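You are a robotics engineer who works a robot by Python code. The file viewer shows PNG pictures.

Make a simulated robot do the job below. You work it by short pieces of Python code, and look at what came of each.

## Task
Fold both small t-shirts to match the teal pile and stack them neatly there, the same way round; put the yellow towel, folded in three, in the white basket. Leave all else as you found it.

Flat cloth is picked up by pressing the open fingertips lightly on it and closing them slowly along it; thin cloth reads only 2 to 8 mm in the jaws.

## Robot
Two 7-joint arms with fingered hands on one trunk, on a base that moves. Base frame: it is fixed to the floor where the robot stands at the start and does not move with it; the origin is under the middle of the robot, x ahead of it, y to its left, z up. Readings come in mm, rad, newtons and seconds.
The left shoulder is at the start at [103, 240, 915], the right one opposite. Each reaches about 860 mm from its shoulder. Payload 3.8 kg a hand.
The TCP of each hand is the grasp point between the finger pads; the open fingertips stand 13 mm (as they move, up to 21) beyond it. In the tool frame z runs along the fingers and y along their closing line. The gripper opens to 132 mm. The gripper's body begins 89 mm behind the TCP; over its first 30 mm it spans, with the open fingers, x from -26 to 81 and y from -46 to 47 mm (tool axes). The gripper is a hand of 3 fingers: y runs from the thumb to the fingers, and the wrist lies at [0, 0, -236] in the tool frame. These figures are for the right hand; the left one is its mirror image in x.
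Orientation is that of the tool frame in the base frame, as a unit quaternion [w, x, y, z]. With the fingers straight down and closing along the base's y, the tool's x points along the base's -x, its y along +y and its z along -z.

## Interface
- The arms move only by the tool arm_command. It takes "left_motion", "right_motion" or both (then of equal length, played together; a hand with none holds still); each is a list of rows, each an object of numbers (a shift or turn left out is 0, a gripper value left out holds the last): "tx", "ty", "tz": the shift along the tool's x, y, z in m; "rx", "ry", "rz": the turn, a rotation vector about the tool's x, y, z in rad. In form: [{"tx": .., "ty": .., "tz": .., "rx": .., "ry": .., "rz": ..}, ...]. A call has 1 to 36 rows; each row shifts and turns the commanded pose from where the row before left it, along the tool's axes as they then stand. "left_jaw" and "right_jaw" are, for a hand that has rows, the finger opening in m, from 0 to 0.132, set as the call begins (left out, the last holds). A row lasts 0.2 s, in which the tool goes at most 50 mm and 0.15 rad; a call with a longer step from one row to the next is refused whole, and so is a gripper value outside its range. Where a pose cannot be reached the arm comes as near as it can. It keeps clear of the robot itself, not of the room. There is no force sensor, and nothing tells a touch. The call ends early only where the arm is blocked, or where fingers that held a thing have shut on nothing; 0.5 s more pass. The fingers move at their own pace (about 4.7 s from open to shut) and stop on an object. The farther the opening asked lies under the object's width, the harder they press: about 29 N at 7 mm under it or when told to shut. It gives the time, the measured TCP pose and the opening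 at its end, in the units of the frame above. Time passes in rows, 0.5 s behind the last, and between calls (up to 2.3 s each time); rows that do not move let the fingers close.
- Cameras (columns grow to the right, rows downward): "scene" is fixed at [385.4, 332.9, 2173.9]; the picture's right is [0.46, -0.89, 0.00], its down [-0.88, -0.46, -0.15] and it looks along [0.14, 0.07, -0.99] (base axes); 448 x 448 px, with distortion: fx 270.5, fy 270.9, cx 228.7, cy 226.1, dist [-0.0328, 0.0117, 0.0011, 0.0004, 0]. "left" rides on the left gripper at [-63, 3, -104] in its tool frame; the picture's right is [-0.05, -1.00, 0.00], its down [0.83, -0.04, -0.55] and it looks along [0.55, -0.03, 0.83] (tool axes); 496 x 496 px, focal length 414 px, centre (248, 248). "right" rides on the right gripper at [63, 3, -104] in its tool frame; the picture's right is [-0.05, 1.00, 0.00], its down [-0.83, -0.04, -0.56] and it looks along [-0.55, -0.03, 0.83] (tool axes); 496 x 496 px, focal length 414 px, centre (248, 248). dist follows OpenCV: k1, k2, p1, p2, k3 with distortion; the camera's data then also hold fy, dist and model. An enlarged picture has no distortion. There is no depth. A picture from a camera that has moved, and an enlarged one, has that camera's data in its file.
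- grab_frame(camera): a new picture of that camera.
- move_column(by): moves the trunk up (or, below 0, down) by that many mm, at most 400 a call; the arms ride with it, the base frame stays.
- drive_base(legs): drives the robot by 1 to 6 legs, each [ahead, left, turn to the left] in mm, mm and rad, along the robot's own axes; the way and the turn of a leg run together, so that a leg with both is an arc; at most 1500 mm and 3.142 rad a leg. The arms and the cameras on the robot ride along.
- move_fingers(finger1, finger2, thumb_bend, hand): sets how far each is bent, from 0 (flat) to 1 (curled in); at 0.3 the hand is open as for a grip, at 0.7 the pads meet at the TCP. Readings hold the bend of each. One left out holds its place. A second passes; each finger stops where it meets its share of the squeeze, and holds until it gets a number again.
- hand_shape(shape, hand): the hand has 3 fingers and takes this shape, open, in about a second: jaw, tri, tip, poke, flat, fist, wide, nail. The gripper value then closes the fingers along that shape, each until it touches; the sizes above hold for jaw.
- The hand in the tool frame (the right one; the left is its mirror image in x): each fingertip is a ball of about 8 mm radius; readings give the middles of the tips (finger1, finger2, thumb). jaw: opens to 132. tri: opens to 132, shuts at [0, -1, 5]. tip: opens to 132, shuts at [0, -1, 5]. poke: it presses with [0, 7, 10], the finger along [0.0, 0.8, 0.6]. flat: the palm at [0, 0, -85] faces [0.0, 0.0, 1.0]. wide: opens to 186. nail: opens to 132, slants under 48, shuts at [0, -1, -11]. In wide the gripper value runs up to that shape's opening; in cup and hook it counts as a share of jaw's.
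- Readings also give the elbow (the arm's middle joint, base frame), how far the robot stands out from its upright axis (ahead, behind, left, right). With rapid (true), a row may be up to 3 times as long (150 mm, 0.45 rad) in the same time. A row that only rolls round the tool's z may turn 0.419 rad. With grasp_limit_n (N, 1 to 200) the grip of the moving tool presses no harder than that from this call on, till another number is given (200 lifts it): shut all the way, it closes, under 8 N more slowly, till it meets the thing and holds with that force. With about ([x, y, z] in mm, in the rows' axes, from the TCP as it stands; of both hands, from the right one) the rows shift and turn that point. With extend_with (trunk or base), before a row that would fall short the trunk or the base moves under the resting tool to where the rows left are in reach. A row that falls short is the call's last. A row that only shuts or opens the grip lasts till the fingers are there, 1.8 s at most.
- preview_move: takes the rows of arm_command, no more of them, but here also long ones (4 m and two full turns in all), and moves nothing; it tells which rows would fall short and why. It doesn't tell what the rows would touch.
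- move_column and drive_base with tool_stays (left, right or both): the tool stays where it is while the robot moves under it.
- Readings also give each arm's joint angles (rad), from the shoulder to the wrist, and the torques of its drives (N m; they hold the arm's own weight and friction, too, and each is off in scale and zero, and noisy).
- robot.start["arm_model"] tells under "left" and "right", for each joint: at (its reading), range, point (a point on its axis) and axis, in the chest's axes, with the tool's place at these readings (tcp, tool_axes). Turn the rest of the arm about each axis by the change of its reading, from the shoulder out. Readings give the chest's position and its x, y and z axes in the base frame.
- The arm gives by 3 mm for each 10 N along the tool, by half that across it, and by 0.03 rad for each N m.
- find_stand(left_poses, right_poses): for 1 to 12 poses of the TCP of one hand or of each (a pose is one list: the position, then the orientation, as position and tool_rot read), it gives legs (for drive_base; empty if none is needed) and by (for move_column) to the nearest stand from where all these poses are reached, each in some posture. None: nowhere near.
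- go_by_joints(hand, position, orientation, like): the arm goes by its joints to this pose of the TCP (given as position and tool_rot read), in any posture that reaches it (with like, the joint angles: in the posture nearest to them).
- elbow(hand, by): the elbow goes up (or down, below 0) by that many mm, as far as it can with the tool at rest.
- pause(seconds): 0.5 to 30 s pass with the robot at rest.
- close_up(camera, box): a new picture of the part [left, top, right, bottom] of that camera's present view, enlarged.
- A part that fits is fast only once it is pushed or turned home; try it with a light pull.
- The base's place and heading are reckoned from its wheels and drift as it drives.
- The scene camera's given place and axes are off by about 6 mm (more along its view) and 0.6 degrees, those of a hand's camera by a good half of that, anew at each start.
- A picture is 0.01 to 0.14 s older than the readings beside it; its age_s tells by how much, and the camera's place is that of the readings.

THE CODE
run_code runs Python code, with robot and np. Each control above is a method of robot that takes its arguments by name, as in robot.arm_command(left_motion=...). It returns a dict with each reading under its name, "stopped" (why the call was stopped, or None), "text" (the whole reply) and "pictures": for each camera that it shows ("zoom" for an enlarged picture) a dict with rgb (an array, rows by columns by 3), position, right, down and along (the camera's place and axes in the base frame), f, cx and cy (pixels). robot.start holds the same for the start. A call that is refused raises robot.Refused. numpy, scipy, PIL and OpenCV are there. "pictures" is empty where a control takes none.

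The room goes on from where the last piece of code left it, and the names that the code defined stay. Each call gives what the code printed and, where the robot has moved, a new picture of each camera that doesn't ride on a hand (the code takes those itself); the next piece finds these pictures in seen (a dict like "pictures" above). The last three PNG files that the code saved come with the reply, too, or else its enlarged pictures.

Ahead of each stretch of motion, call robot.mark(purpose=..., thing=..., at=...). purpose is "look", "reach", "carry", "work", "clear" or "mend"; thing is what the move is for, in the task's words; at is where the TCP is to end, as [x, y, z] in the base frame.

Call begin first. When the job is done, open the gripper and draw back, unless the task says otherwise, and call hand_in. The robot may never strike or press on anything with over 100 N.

Request:
begin()

```text
The code runs in /workdir/runs/start0.
clock: 0.0
left_position: [418.5, 436.1, 967.1]
left_tool_rot: [-0.001, -0.004, 1.0, 0.001]
left_opening: 131.9
left_shape: jaw
left_bend: [0.3, 0.3, 0.3]
left_fingertips: [[-12.3, 73.5, 5.3], [11.5, 73.8, 5.0], [-0.6, -74.5, 4.0]]
left_joint angles: [0.958, 2.372, -0.101, 1.625, -0.833, 1.745, -1.339]
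left_joint torques: [4.62, 6.89, 6.21, -4.67, -0.01, -0.06, -0.04]
left_elbow: [131.1, 479.2, 1132.0]
right_position: [361.5, 73.4, 1020.9]
right_tool_rot: [0.003, -0.003, 1.0, 0.002]
right_opening: 131.9
right_shape: jaw
right_bend: [0.3, 0.3, 0.3]
right_fingertips: [[11.6, 73.8, 5.0], [-11.6, 74.5, 5.2], [0.9, -74.6, 4.0]]
right_joint angles: [2.834, 0.59, -1.152, 1.464, 2.201, -1.897, 0.103]
right_joint torques: [12.35, 4.96, 5.31, -2.4, -0.08, 0.02, 0.06]
right_elbow: [367.0, -204.1, 1145.0]
trunk travel left (down, up): [-224.0, 257.0]
robot x, y, heading: [-0.2, -0.2, 0.002]
stands out: [510.0, 300.0, 550.0, 290.0]
chest position: [69.1, -0.1, 930.8]
chest axes: [[0.801, 0.0, -0.5987], [0.0, 1.0, 0.0], [0.5987, 0.0, 0.801]]
at 0 s; pictures: scene
```

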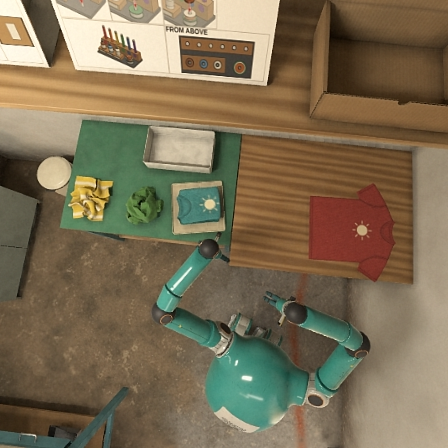

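```python
import numpy as np, json
from PIL import Image
print({k:v for k,v in robot.start.items() if k not in('pictures','text')})
print(robot.start['text'])
p=robot.start['pictures']['scene']
print({k:v for k,v in p.items() if k!='rgb'})
for i,b in enumerate([[50,110,250,260],[220,120,430,300]]):
    r=robot.close_up(camera='scene',box=b)
    z=r['pictures']['zoom']
    print({k:v for k,v in z.items() if k!='rgb'}, z['rgb'].shape)
    Image.fromarray(z['rgb']).save(f'z{i}.png')
Image.fromarray(p['rgb']).resize((1344,1344),Image.LANCZOS).save('s.png')
```

```text
{'stopped': None, 'clock': 0.0, 'left_position': [418.5, 436.1, 967.1], 'left_tool_rot': [-0.001, -0.004, 1.0, 0.001], 'left_opening': 131.9, 'left_shape': 'jaw', 'left_bend': [0.3, 0.3, 0.3], 'left_fingertips': [[-12.3, 73.5, 5.3], [11.5, 73.8, 5.0], [-0.6, -74.5, 4.0]], 'left_joint angles': [0.958, 2.372, -0.101, 1.625, -0.833, 1.745, -1.339], 'left_joint torques': [4.62, 6.89, 6.21, -4.67, -0.01, -0.06, -0.04], 'left_elbow': [131.1, 479.2, 1132.0], 'right_position': [361.5, 73.4, 1020.9], 'right_tool_rot': [0.003, -0.003, 1.0, 0.002], 'right_opening': 131.9, 'right_shape': 'jaw', 'right_bend': [0.3, 0.3, 0.3], 'right_fingertips': [[11.6, 73.8, 5.0], [-11.6, 74.5, 5.2], [0.9, -74.6, 4.0]], 'right_joint angles': [2.834, 0.59, -1.152, 1.464, 2.201, -1.897, 0.103], 'right_joint torques': [12.35, 4.96, 5.31, -2.4, -0.08, 0.02, 0.06], 'right_elbow': [367.0, -204.1, 1145.0], 'trunk travel left (down, up)': [-224.0, 257.0], 'robot x, y, heading': [-0.2, -0.2, 0.002], 'stands out': [510.0, 300.0, 550.0, 290.0], 'chest position': [69.1, -0.1, 930.8], 'chest axes': [[0.801, 0.0, -0.5987], [0.0, 1.0, 0.0], [0.5987, 0.0, 0.801]], 'arm_model': {'left': {'at': [0.95766, 2.3719, -0.10158, 1.62508, -0.832, 1.74603, -1.33832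], 'range': [[-1.15192, 2.96706], [-0.40143, 2.56563], [-2.56563, 2.56563], [0.03491, 2.51327], [-2.86234, 2.86234], [-2.00713, 2.00713], [-3.00197, 3.00197]], 'point': [[20.0, 173.9, 0.0], [36.7, 240.4, 8.3], [-1.3, 313.5, 58.9], [-70.9, 478.8, 199.0], [-18.1, 480.0, 283.5], [116.6, 435.6, 427.9], [149.5, 435.7, 383.8]], 'axis': [[0.0, -0.9553, -0.2955], [0.5755, -0.2417, 0.7813], [0.3929, -0.7562, -0.5233], [0.6552, 0.6295, -0.4177], [-0.6656, 0.2195, -0.7133], [0.1771, 0.9749, 0.1348], [-0.5978, -0.0022, 0.8016]], 'slides': [False, False, False, False, False, False, False], 'tcp': [257.9, 436.1, 238.4], 'tool_axes': [[-0.8016, -0.008, -0.5978], [-0.0078, 1.0, -0.003], [0.5978, 0.0022, -0.8016]]}, 'right': {'at': [2.83494, 0.58992, -1.15262, 1.46485, 2.20103, -1.89752, 0.1028], 'range': [[-1.15192, 2.96706], [-0.40143, 2.56563], [-2.56563, 2.56563], [0.03491, 2.51327], [-2.86234, 2.86234], [-2.00713, 2.00713], [-3.00197, 3.00197]], 'point': [[20.0, -173.9, 0.0], [26.2, -231.1, 38.1], [54.1, -231.4, 130.7], [110.3, -204.1, 349.5], [93.5, -117.6, 396.1], [37.6, 72.8, 436.0], [70.8, 72.9, 392.1]], 'axis': [[0.0, -0.9553, 0.2955], [0.9534, -0.0892, -0.2883], [0.2892, -0.0031, 0.9573], [-0.9062, -0.323, 0.2728], [-0.2761, 0.9408, 0.1968], [0.7927, 0.1071, 0.6001], [0.6033, 0.0027, -0.7975]], 'slides': [False, False, False, False, False, False, False], 'tcp': [180.2, 73.4, 247.5], 'tool_axes': [[-0.7975, -0.0044, -0.6033], [-0.0051, 1.0, -0.0005], [0.6033, 0.0027, -0.7975]]}}}
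clock: 0.0
left_position: [418.5, 436.1, 967.1]
left_tool_rot: [-0.001, -0.004, 1.0, 0.001]
left_opening: 131.9
left_shape: jaw
left_bend: [0.3, 0.3, 0.3]
left_fingertips: [[-12.3, 73.5, 5.3], [11.5, 73.8, 5.0], [-0.6, -74.5, 4.0]]
left_joint angles: [0.958, 2.372, -0.101, 1.625, -0.833, 1.745, -1.339]
left_joint torques: [4.62, 6.89, 6.21, -4.67, -0.01, -0.06, -0.04]
left_elbow: [131.1, 479.2, 1132.0]
right_position: [361.5, 73.4, 1020.9]
right_tool_rot: [0.003, -0.003, 1.0, 0.002]
right_opening: 131.9
right_shape: jaw
right_bend: [0.3, 0.3, 0.3]
right_fingertips: [[11.6, 73.8, 5.0], [-11.6, 74.5, 5.2], [0.9, -74.6, 4.0]]
right_joint angles: [2.834, 0.59, -1.152, 1.464, 2.201, -1.897, 0.103]
right_joint torques: [12.35, 4.96, 5.31, -2.4, -0.08, 0.02, 0.06]
right_elbow: [367.0, -204.1, 1145.0]
trunk travel left (down, up): [-224.0, 257.0]
robot x, y, heading: [-0.2, -0.2, 0.002]
stands out: [510.0, 300.0, 550.0, 290.0]
chest position: [69.1, -0.1, 930.8]
chest axes: [[0.801, 0.0, -0.5987], [0.0, 1.0, 0.0], [0.5987, 0.0, 0.801]]
{'position': array([ 385.4,  332.9, 2173.9]), 'right': array([ 0.4632, -0.8863,  0.    ]), 'down': array([-0.8758, -0.4577, -0.153 ]), 'along': array([ 0.1356,  0.0709, -0.9882]), 'f': 270.5, 'cx': 228.7, 'cy': 226.1, 'fy': 270.9, 'dist': array([-0.0328,  0.0117,  0.0011,  0.0004,  0.    ]), 'model': 'radial', 'age_s': 0.082}
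{'position': array([ 385.4,  332.9, 2173.9]), 'right': array([ 0.4632, -0.8863,  0.    ]), 'down': array([-0.8758, -0.4577, -0.153 ]), 'along': array([ 0.1356,  0.0709, -0.9882]), 'f': 595.8, 'cx': 400.8, 'cy': 316.5, 'age_s': 0.082} (448, 448, 3)
{'position': array([ 385.4,  332.9, 2173.9]), 'right': array([ 0.4632, -0.8863,  0.    ]), 'down': array([-0.8758, -0.4577, -0.153 ]), 'along': array([ 0.1356,  0.0709, -0.9882]), 'f': 567.1, 'cx': 18.3, 'cy': 258.9, 'age_s': 0.082} (448, 448, 3)
at 0 s; pictures: z0.png, z1.png, s.png
```

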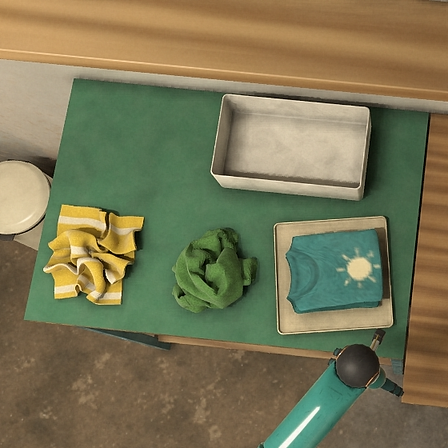

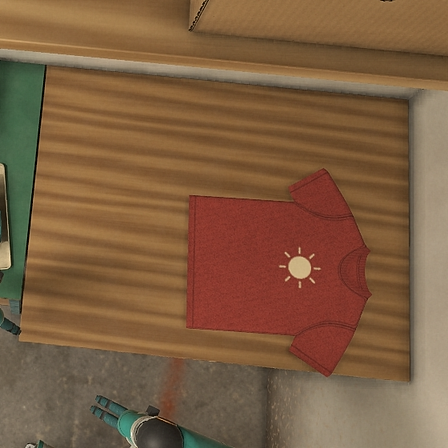

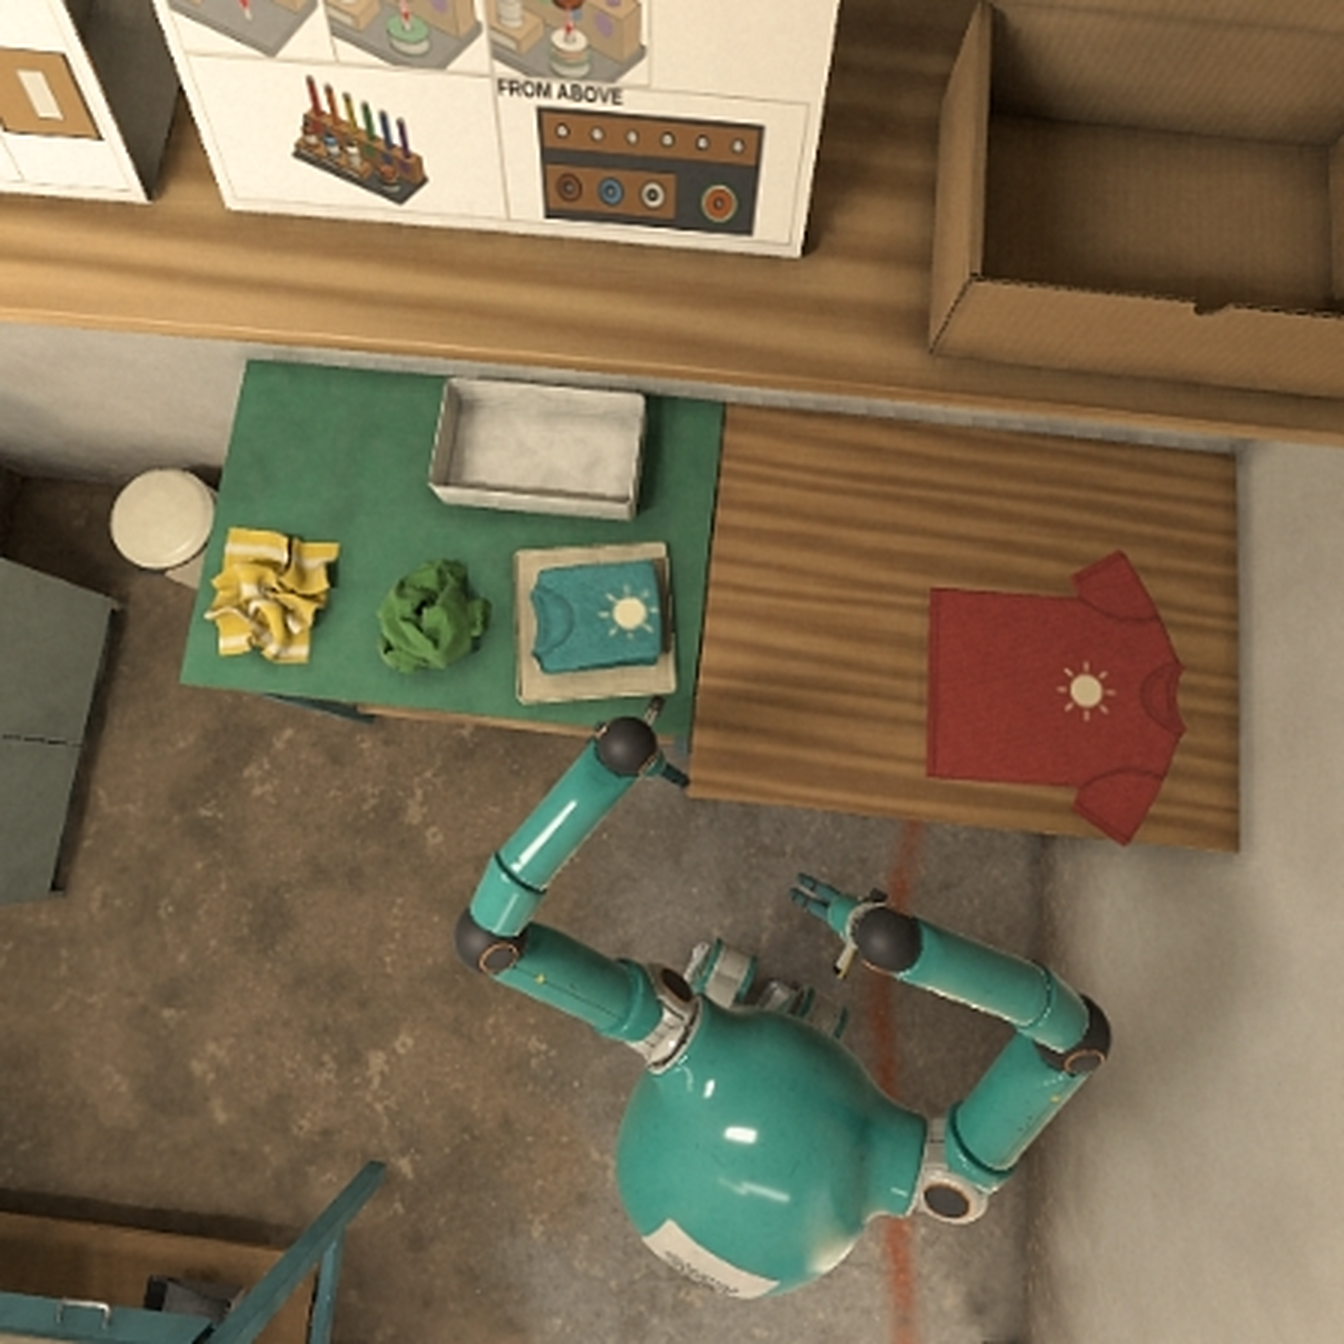

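```python
def zoom(cam,b,name,sz=896):
    r=robot.close_up(camera=cam,box=b)
    z=r['pictures']['zoom']
    Image.fromarray(z['rgb']).resize((sz,int(sz*z['rgb'].shape[0]/z['rgb'].shape[1])),Image.LANCZOS).save(name)
    return z
zp=zoom('scene',[160,168,235,243],'a.png')
zg=zoom('scene',[105,168,180,243],'b.png')
zy=zoom('scene',[53,163,128,238],'c.png')
```

```text
at 0 s; pictures: a.png, b.png, c.png
```

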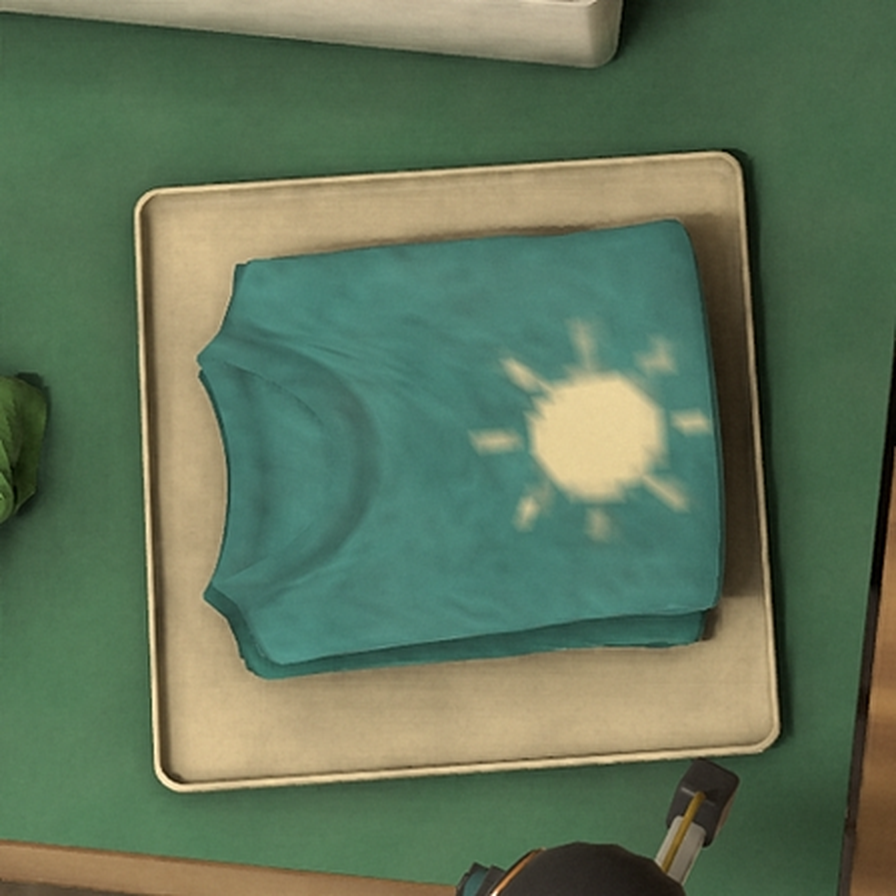

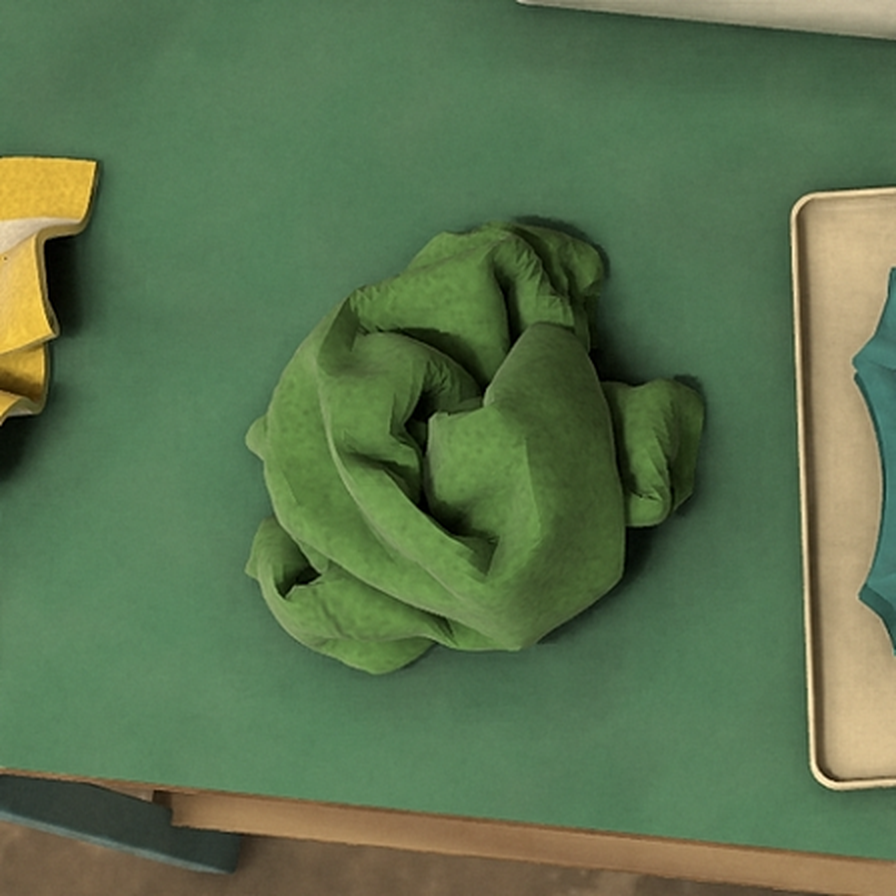

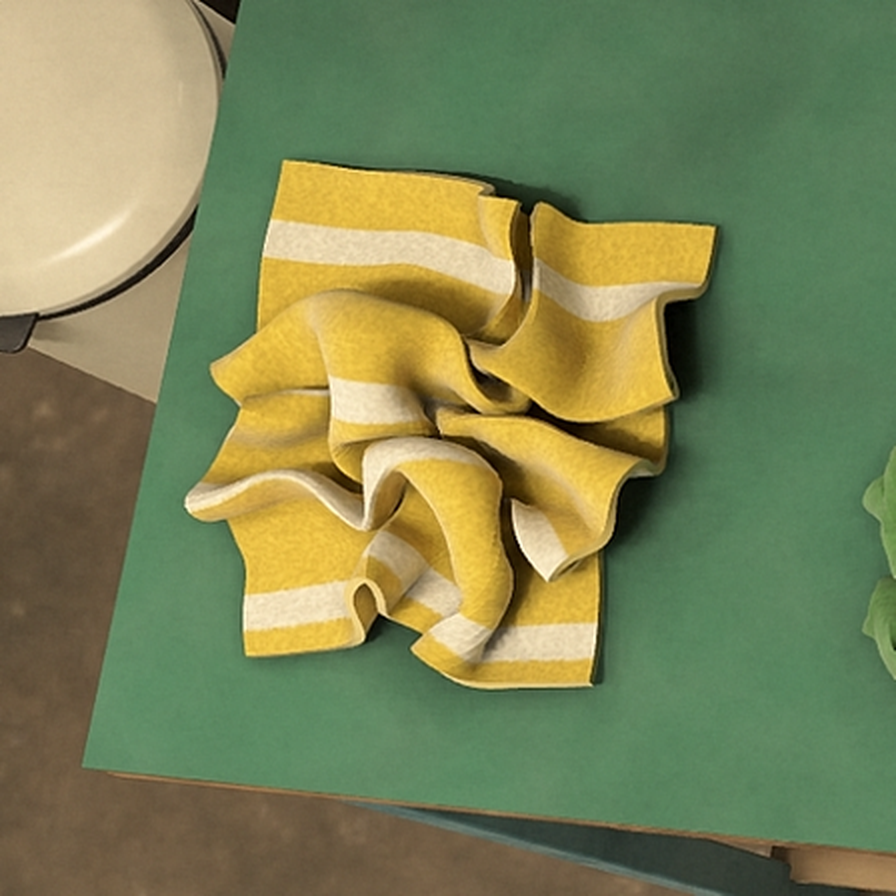

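```python
def grab(cam,name=None,sz=992):
    r=robot.grab_frame(camera=cam)
    z=r['pictures'][cam]
    if name: Image.fromarray(z['rgb']).resize((sz,sz),Image.LANCZOS).save(name)
    return z
L0=grab('left','l.png');R0=grab('right','r.png')
for z in (L0,R0): print({k:v for k,v in z.items() if k!='rgb'})
```

```text
{'position': array([ 481.9,  439.4, 1071.3]), 'right': array([ 0.0596, -0.9982, -0.0047]), 'down': array([-0.8297, -0.0521,  0.5558]), 'along': array([-0.555 , -0.0291, -0.8314]), 'f': 414.1, 'cx': 248.0, 'cy': 248.0, 'age_s': 0.078}
{'position': array([ 297.2,   76.3, 1124.1]), 'right': array([0.0478, 0.9989, 0.0052]), 'down': array([ 0.8274, -0.0426,  0.5601]), 'along': array([ 0.5597, -0.0225, -0.8285]), 'f': 414.1, 'cx': 248.0, 'cy': 248.0, 'age_s': 0.068}
at 0 s; pictures: l.png, r.png
```

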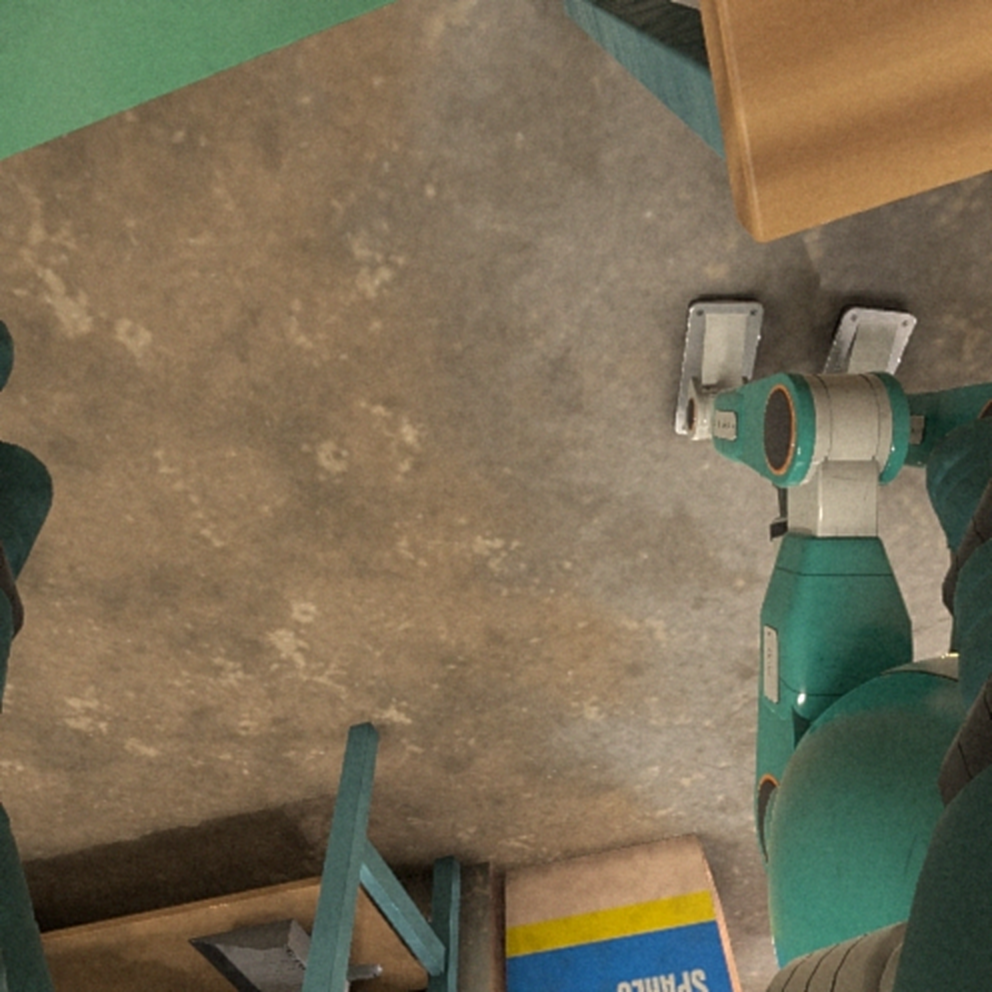

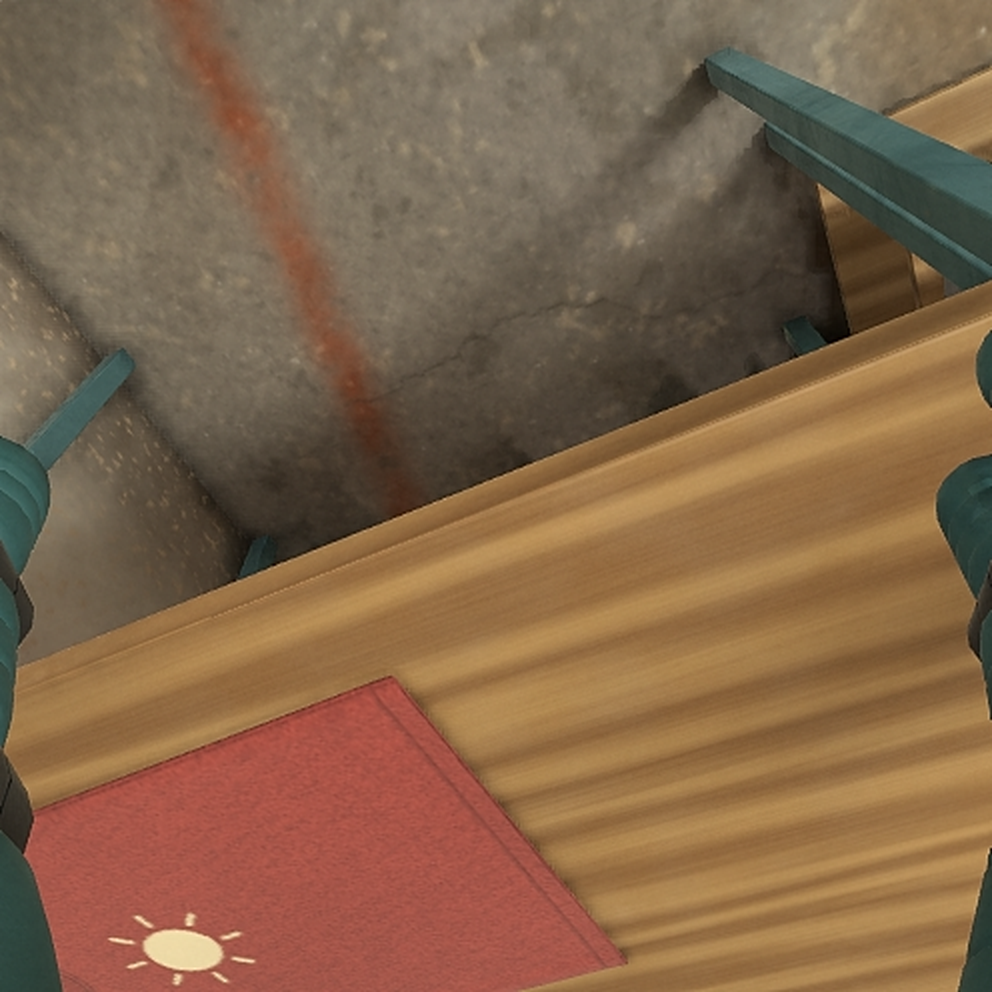

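```python
import cv2
from scipy.spatial.transform import Rotation as Rot
def ray(c,u,v,sz=None):
    if sz: 
        s=c['rgb'].shape[1]/sz; u=(u+.5)*s-.5; v=(v+.5)*s-.5
    f=c['f'];fy=c.get('fy',f)
    if 'dist' in c and c['dist'] is not None and np.any(c['dist']):
        K=np.array([[f,0,c['cx']],[0,fy,c['cy']],[0,0,1]])
        x,y=cv2.undistortPoints(np.array([[[u,v]]],float),K,np.array(c['dist']))[0,0]
    else: x=(u-c['cx'])/f;y=(v-c['cy'])/fy
    d=x*np.array(c['right'])+y*np.array(c['down'])+np.array(c['along'])
    return np.array(c['position'],float),d/np.linalg.norm(d)
def onz(c,u,v,z,sz=None):
    o,d=ray(c,u,v,sz);return o+d*(z-o[2])/d[2]
def tri(*rs):
    A=np.zeros((3,3));b=np.zeros(3)
    for o,d in rs:
        M=np.eye(3)-np.outer(d,d);A+=M;b+=M@o
    p=np.linalg.solve(A,b)
    return p.round(1),[round(float(np.linalg.norm(np.cross(p-o,d))),1) for o,d in rs]
def proj(c,P):
    P=np.atleast_2d(P)-np.array(c['position'])
    X=np.stack([P@c['right'],P@c['down'],P@c['along']],-1)
    x=X[:,0]/X[:,2];y=X[:,1]/X[:,2]
    if 'dist' in c and c['dist'] is not None:
        k1,k2,p1,p2,k3=c['dist'];r2=x*x+y*y;g=1+k1*r2+k2*r2*r2+k3*r2**3
        x,y=x*g+2*p1*x*y+p2*(r2+2*x*x),y*g+p1*(r2+2*y*y)+2*p2*x*y
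    return np.stack([x*c['f']+c['cx'],y*c.get('fy',c['f'])+c['cy']],-1)
zr=zoom('scene',[295,175,410,290],'a.png')
zc=zoom('scene',[195,215,270,290],'b.png')
S0=robot.start['pictures']['scene']
```

```text
at 0 s; pictures: a.png, b.png
```

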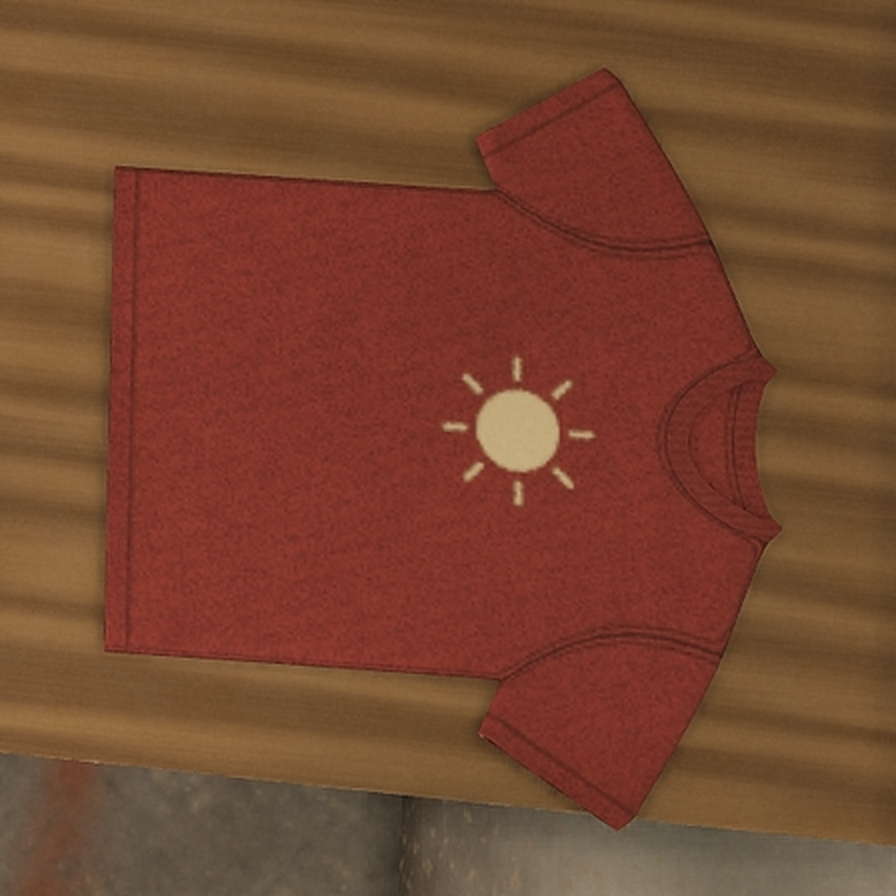

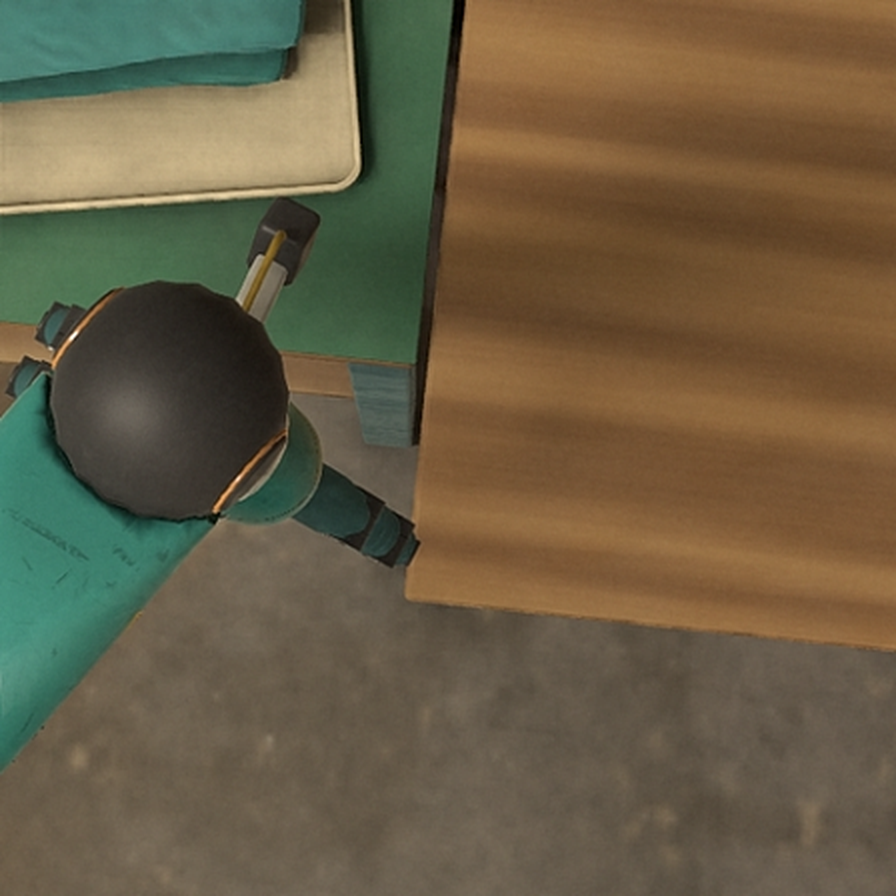

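```python
print(tri(ray(zr,105,651,896),ray(R0,391,676,992)))
print(tri(ray(zr,116,166,896),ray(R0,628,963,992)))
print(tri(ray(zr,518,431,896),ray(R0,183,950,992)))
print(tri(ray(zc,406,599,896),ray(L0,762,241,992)))
```

```text
(array([608.2,   5.3, 824.7]), [3.7, 3.7])
(array([904. , 137.1, 825.1]), [5.2, 5.2])
(array([ 865.9, -172.4,  825.4]), [6.0, 6.0])
(array([398.3, 339. , 769.7]), [0.6, 0.6])
at 0 s; pictures: none, as the robot has not moved
```

```python
for Z in (825,800):
  print(Z)
  for n,(u,v) in dict(wFL=(689,796),wFR=(1239,852),wBR=(1237,453),wBL=(726,403),gFL=(181,683),gBL=(247,361),gBR=(723,402),gFR=(690,740)).items():
    print(n,onz(S0,u,v,Z,1344).round())
print('left cam table corner', onz(L0,762,241,825,992), onz(zc,406,599,825,896))
print('left cam edge', onz(L0,991,172,825,992),onz(L0,712,0,825,992))
print('left cam green edge', onz(L0,0,160,825,992),onz(L0,397,0,825,992))
print('right cam edge', onz(R0,25,690,825,992),onz(R0,991,320,825,992))
def Rq(q): return Rot.from_quat([q[1],q[2],q[3],q[0]])
st=robot.start
zh=zoom('scene',[250,270,325,345],'a.png')
from PIL import ImageDraw
def mark(c,name,pts,sz=896,col='red'):
    im=Image.fromarray(c['rgb']).resize((sz,int(sz*c['rgb'].shape[0]/c['rgb'].shape[1])),Image.LANCZOS);d=ImageDraw.Draw(im);s=sz/c['rgb'].shape[1]
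    for i,(u,v) in enumerate(proj(c,np.array(pts))):
        u=(u+.5)*s-.5;v=(v+.5)*s-.5
        d.ellipse([u-4,v-4,u+4,v+4],outline=col);d.text((u+6,v),str(i),fill=col)
    im.save(name)
def tips(r,h):
    return np.array(r[h+'_position'])+Rq(r[h+'_tool_rot']).apply(r[h+'_fingertips'])
mark(zh,'a.png',list(tips(st,'right'))+[R0['position'],np.array(st['right_position'])+[0,0,236]])
mark(zc,'b.png',list(tips(st,'left'))+[L0['position'],np.array(st['left_position'])+[0,0,236]])
```

```text
825
wFL [400. 337. 825.]
wFR [ 738. -510.  825.]
wBR [1388. -251.  825.]
wBL [1044.  599.  825.]
gFL [ 167. 1190.  825.]
gBL [ 719. 1410.  825.]
gBR [1043.  605.  825.]
gFR [482. 378. 825.]
800
wFL [400. 337. 800.]
wFR [ 744. -525.  800.]
wBR [1406. -261.  800.]
wBL [1056.  604.  800.]
gFL [ 163. 1206.  800.]
gBL [ 725. 1430.  800.]
gBR [1056.  610.  800.]
gFR [484. 379. 800.]
left cam table corner [413.25306561 357.7329658  825.        ] [398.27332529 338.3192579  825.        ]
left cam edge [436.40220485 297.82352322 825.        ] [473.00719056 384.97732454 825.        ]
left cam green edge [422.65648745 577.3315248  825.        ] [468.19707715 465.22634907 825.        ]
right cam edge [ 607.05888252 -180.33621949  825.        ] [427.60620926 260.87101134 825.        ]
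at 0 s; pictures: a.png, b.png
```

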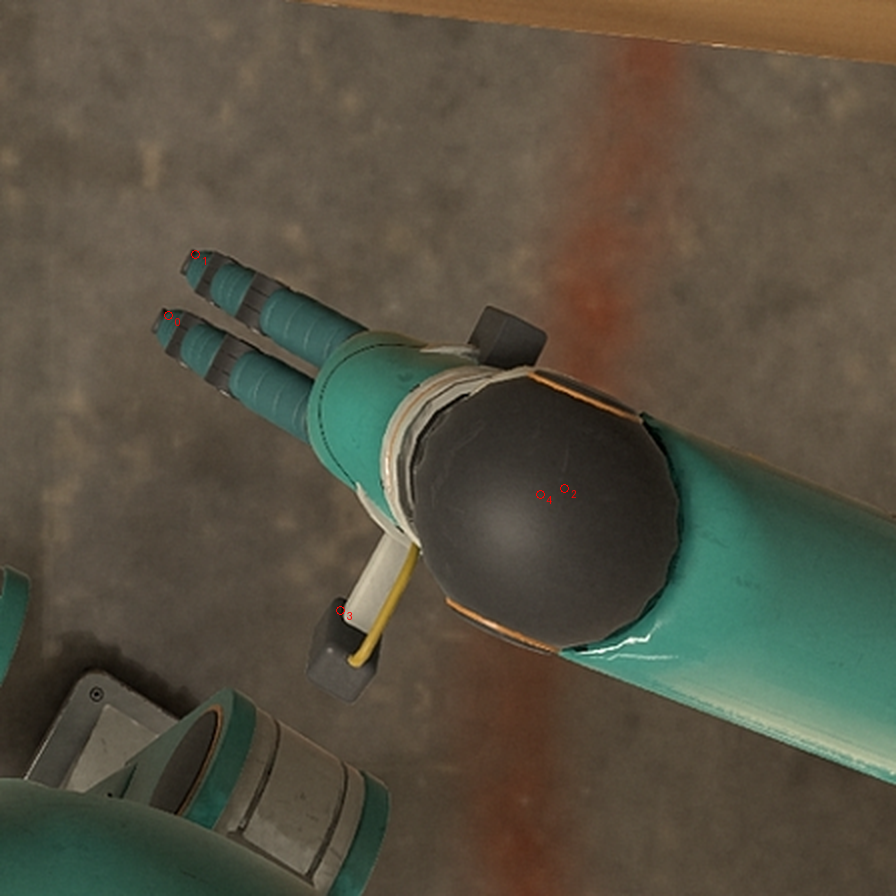

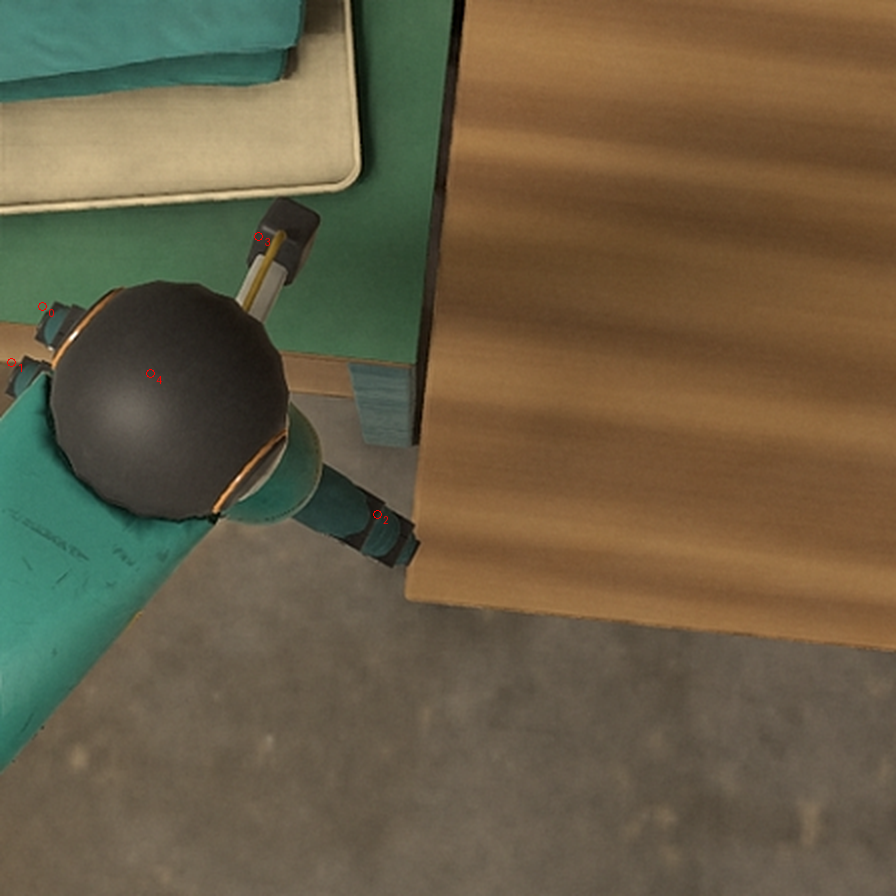

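```python
import time
from scipy.optimize import least_squares
def corr(c,x,tool=None):
    d=dict(c);B=np.stack([c['right'],c['down'],c['along']],1)
    B2=B@Rot.from_rotvec(x[:3]).as_matrix()
    d['right'],d['down'],d['along']=B2.T
    d['position']=np.array(c['position'])+B@x[3:6]
    return d
def px(c,u,v,sz):
    s=c['rgb'].shape[1]/sz;return np.array([(u+.5)*s-.5,(v+.5)*s-.5])
tl=tips(st,'left');tr=tips(st,'right')
def res(x):
    xs,xl,xr=x[:6],x[6:12],x[12:18];dl,dr=x[18:21],x[21:24];Z=x[24];r=[]
    Zc,Zh,Zr=corr(zc,xs),corr(zh,xs),corr(zr,xs);Lc,Rc=corr(L0,xl),corr(R0,xr)
    Lc['position']=Lc['position']+dl;Rc['position']=Rc['position']+dr
    for c,P,uv in [(Zc,np.array(st['left_position'])+[0,0,236]+dl,(169,400)),(Zh,np.array(st['right_position'])+[0,0,236]+dr,(547,510)),
                   (Zc,tl[2]+dl,(396,543)),(Zh,tr[0]+dr,(172,326)),(Zh,tr[1]+dr,(200,266)),(Zc,tl[0]+dl,(55,324))]:
        r+=list((proj(c,P)[0]-px(c,*uv,896))/2.5)
    for a,ua,b,ub,dz in [(Zr,(105,651),Rc,(391,676),3),(Zr,(116,166),Rc,(628,963),3),(Zr,(518,431),Rc,(183,950),4),(Zc,(406,599),Lc,(762,241),0)]:
        r+=list((onz(a,*ua,Z+dz,896)-onz(b,*ub,Z+dz,992))[:2]/1.5)
    r+=list(xs[:3]/0.006)+list(xs[3:]/[4,4,7])+list(xl[:3]/.004)+list(xl[3:]/2)+list(xr[:3]/.004)+list(xr[3:]/2)+list(dl/2.5)+list(dr/2.5)
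    return r
x0=np.zeros(25);x0[24]=820
s=least_squares(res,x0,x_scale=np.array(([.005]*3+[3]*3)*3+[3]*7));print(s.x.round(4),np.round(s.fun,1))
print('sd Z',np.sqrt(np.linalg.inv(s.jac.T@s.jac)[24,24]))
XS=s.x[:6].copy()
for n,(u,v) in dict(wFL=(689,796),wFR=(1239,852),wBR=(1237,453),wBL=(726,403),gFL=(181,683),gBL=(247,361),gBR=(723,402),gFR=(690,740)).items():
    print(n,onz(corr(S0,XS),u,v,s.x[24],1344).round())
```

```text
[ 4.500000e-03 -3.200000e-03 -7.000000e-03 -1.522100e+00 -1.065700e+00
 -5.698000e-01 -2.200000e-03  1.500000e-03  1.200000e-03  1.479000e+00
  2.060700e+00  1.534000e-01  3.500000e-03 -2.300000e-03  3.000000e-03
 -9.703000e-01 -3.569000e-01  1.117200e+00 -1.995200e+00 -2.593000e+00
  1.988500e+00  1.915800e+00  1.880700e+00 -2.124100e+00  8.091165e+02] [-0.2 -0.1 -0.3 -0.2 -0.6 -0.7  0.6  0.6  0.5  0.4  0.8  1.   0.5  0.3
 -0.1 -0.7 -0.3  0.  -0.6 -0.6  0.8 -0.5 -1.2 -0.4 -0.3 -0.1 -0.6  0.4
  0.3  0.7  1.   0.1  0.9 -0.6  0.8 -0.5 -0.2  0.6 -0.8 -1.   0.8  0.8
  0.8 -0.8]
sd Z 4.417072724051467
wFL [404. 344. 809.]
wFR [ 752. -509.  809.]
wBR [1409. -243.  809.]
wBL [1056.  615.  809.]
gFL [ 161. 1208.  809.]
gBL [ 720. 1437.  809.]
gBR [1055.  621.  809.]
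gFR [488. 387. 809.]
at 0 s; pictures: none, as the robot has not moved
```

```python
ZT=809.;TH=np.radians(22.35);O=np.array([404.,344,0]);RT=Rot.from_rotvec([0,0,TH])
def T2B(p): return O+RT.apply(np.array(p,float))
def B2T(p): return RT.inv().apply(np.array(p,float)-O)
def ortho(c,xr,yr,z,name=None,s=2.0,grid=50,pts=None,ret=False):
    # picture: up = +X(table depth), left = +Y
    H=int((xr[1]-xr[0])*s);W=int((yr[1]-yr[0])*s)
    X=xr[1]-(np.arange(H)+.5)/s;Y=yr[1]-(np.arange(W)+.5)/s
    XX,YY=np.meshgrid(X,Y,indexing='ij')
    P=T2B(np.stack([XX.ravel(),YY.ravel(),np.full(XX.size,z)],1))
    uv=proj(c,P).reshape(H,W,2).astype(np.float32)
    uv[((P-c['position'])@c['along']).reshape(H,W)<=1]=-99
    a=cv2.remap(c['rgb'],uv[...,0],uv[...,1],cv2.INTER_CUBIC)
    if ret: return a,(uv[...,0]>0)&(uv[...,1]>0)&(uv[...,0]<c['rgb'].shape[1]-1)&(uv[...,1]<c['rgb'].shape[0]-1)
    return gridsave(a,xr,yr,s,name,grid,pts)
def gridsave(a,xr,yr,s,name,grid=50,pts=None):
    im=Image.fromarray(a);d=ImageDraw.Draw(im,'RGBA');H,W=a.shape[:2]
    for x in np.arange(np.ceil(xr[0]/grid)*grid,xr[1]+1,grid):
        v=(xr[1]-x)*s;d.line([0,v,W,v],fill=(255,255,255,55));d.text((2,v-11),str(int(x)),fill=(255,255,0,255))
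    for y in np.arange(np.ceil(yr[0]/grid)*grid,yr[1]+1,grid):
        u=(yr[1]-y)*s;d.line([u,0,u,H],fill=(255,255,255,55));d.text((u+2,H-12),str(int(y)),fill=(0,255,255,255))
    for i,p in enumerate(pts if pts is not None else []):
        u=(yr[1]-p[1])*s;v=(xr[1]-p[0])*s;d.ellipse([u-4,v-4,u+4,v+4],outline=(255,0,255,255));d.text((u+6,v),str(i),fill=(255,0,255,255))
    if name: im.save(name)
    return im
def top(xr,yr,name,z=None,s=None,pts=None,tile=330,grid=50):
    z=ZT+3 if z is None else z
    s=s or min(1100/(yr[1]-yr[0]),1100/(xr[1]-xr[0]))
    nx=int(np.ceil((xr[1]-xr[0])/tile));ny=int(np.ceil((yr[1]-yr[0])/tile))
    acc=None;Sc=corr(S0,XS)
    xs=np.linspace(*xr,nx+1);ys=np.linspace(*yr,ny+1)
    for i in range(nx):
      for j in range(ny):
        uv=proj(Sc,T2B([[x,y,z] for x in xs[i:i+2] for y in ys[j:j+2]]))
        lo=uv.min(0)-3;hi=uv.max(0)+3;m=(lo+hi)/2;h=max((hi-lo).max()/2,20)
        b=np.clip([m[0]-h,m[1]-h,m[0]+h,m[1]+h],0,448).round().astype(int).tolist()
        c=corr(robot.close_up(camera='scene',box=b)['pictures']['zoom'],XS)
        a,ok=ortho(c,xr,yr,z,s=s,ret=True)
        a=a.astype(float)
        w=cv2.distanceTransform(ok.astype(np.uint8),cv2.DIST_L2,3).clip(0,60)**2
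        if acc is None: acc=np.zeros_like(a);ws=np.zeros(a.shape[:2])
        acc+=a*w[...,None];ws+=w
    a=(acc/np.maximum(ws,1e-6)[...,None]).astype(np.uint8)
    gridsave(a,xr,yr,s,name,grid,pts);return a
top([-80,720],[-950,50],'a.png');top([0,720],[-20,950],'b.png');top([100,420],[20,340],'c.png',z=ZT+45,grid=20);
```

```text
at 0 s; pictures: a.png, b.png, c.png
```

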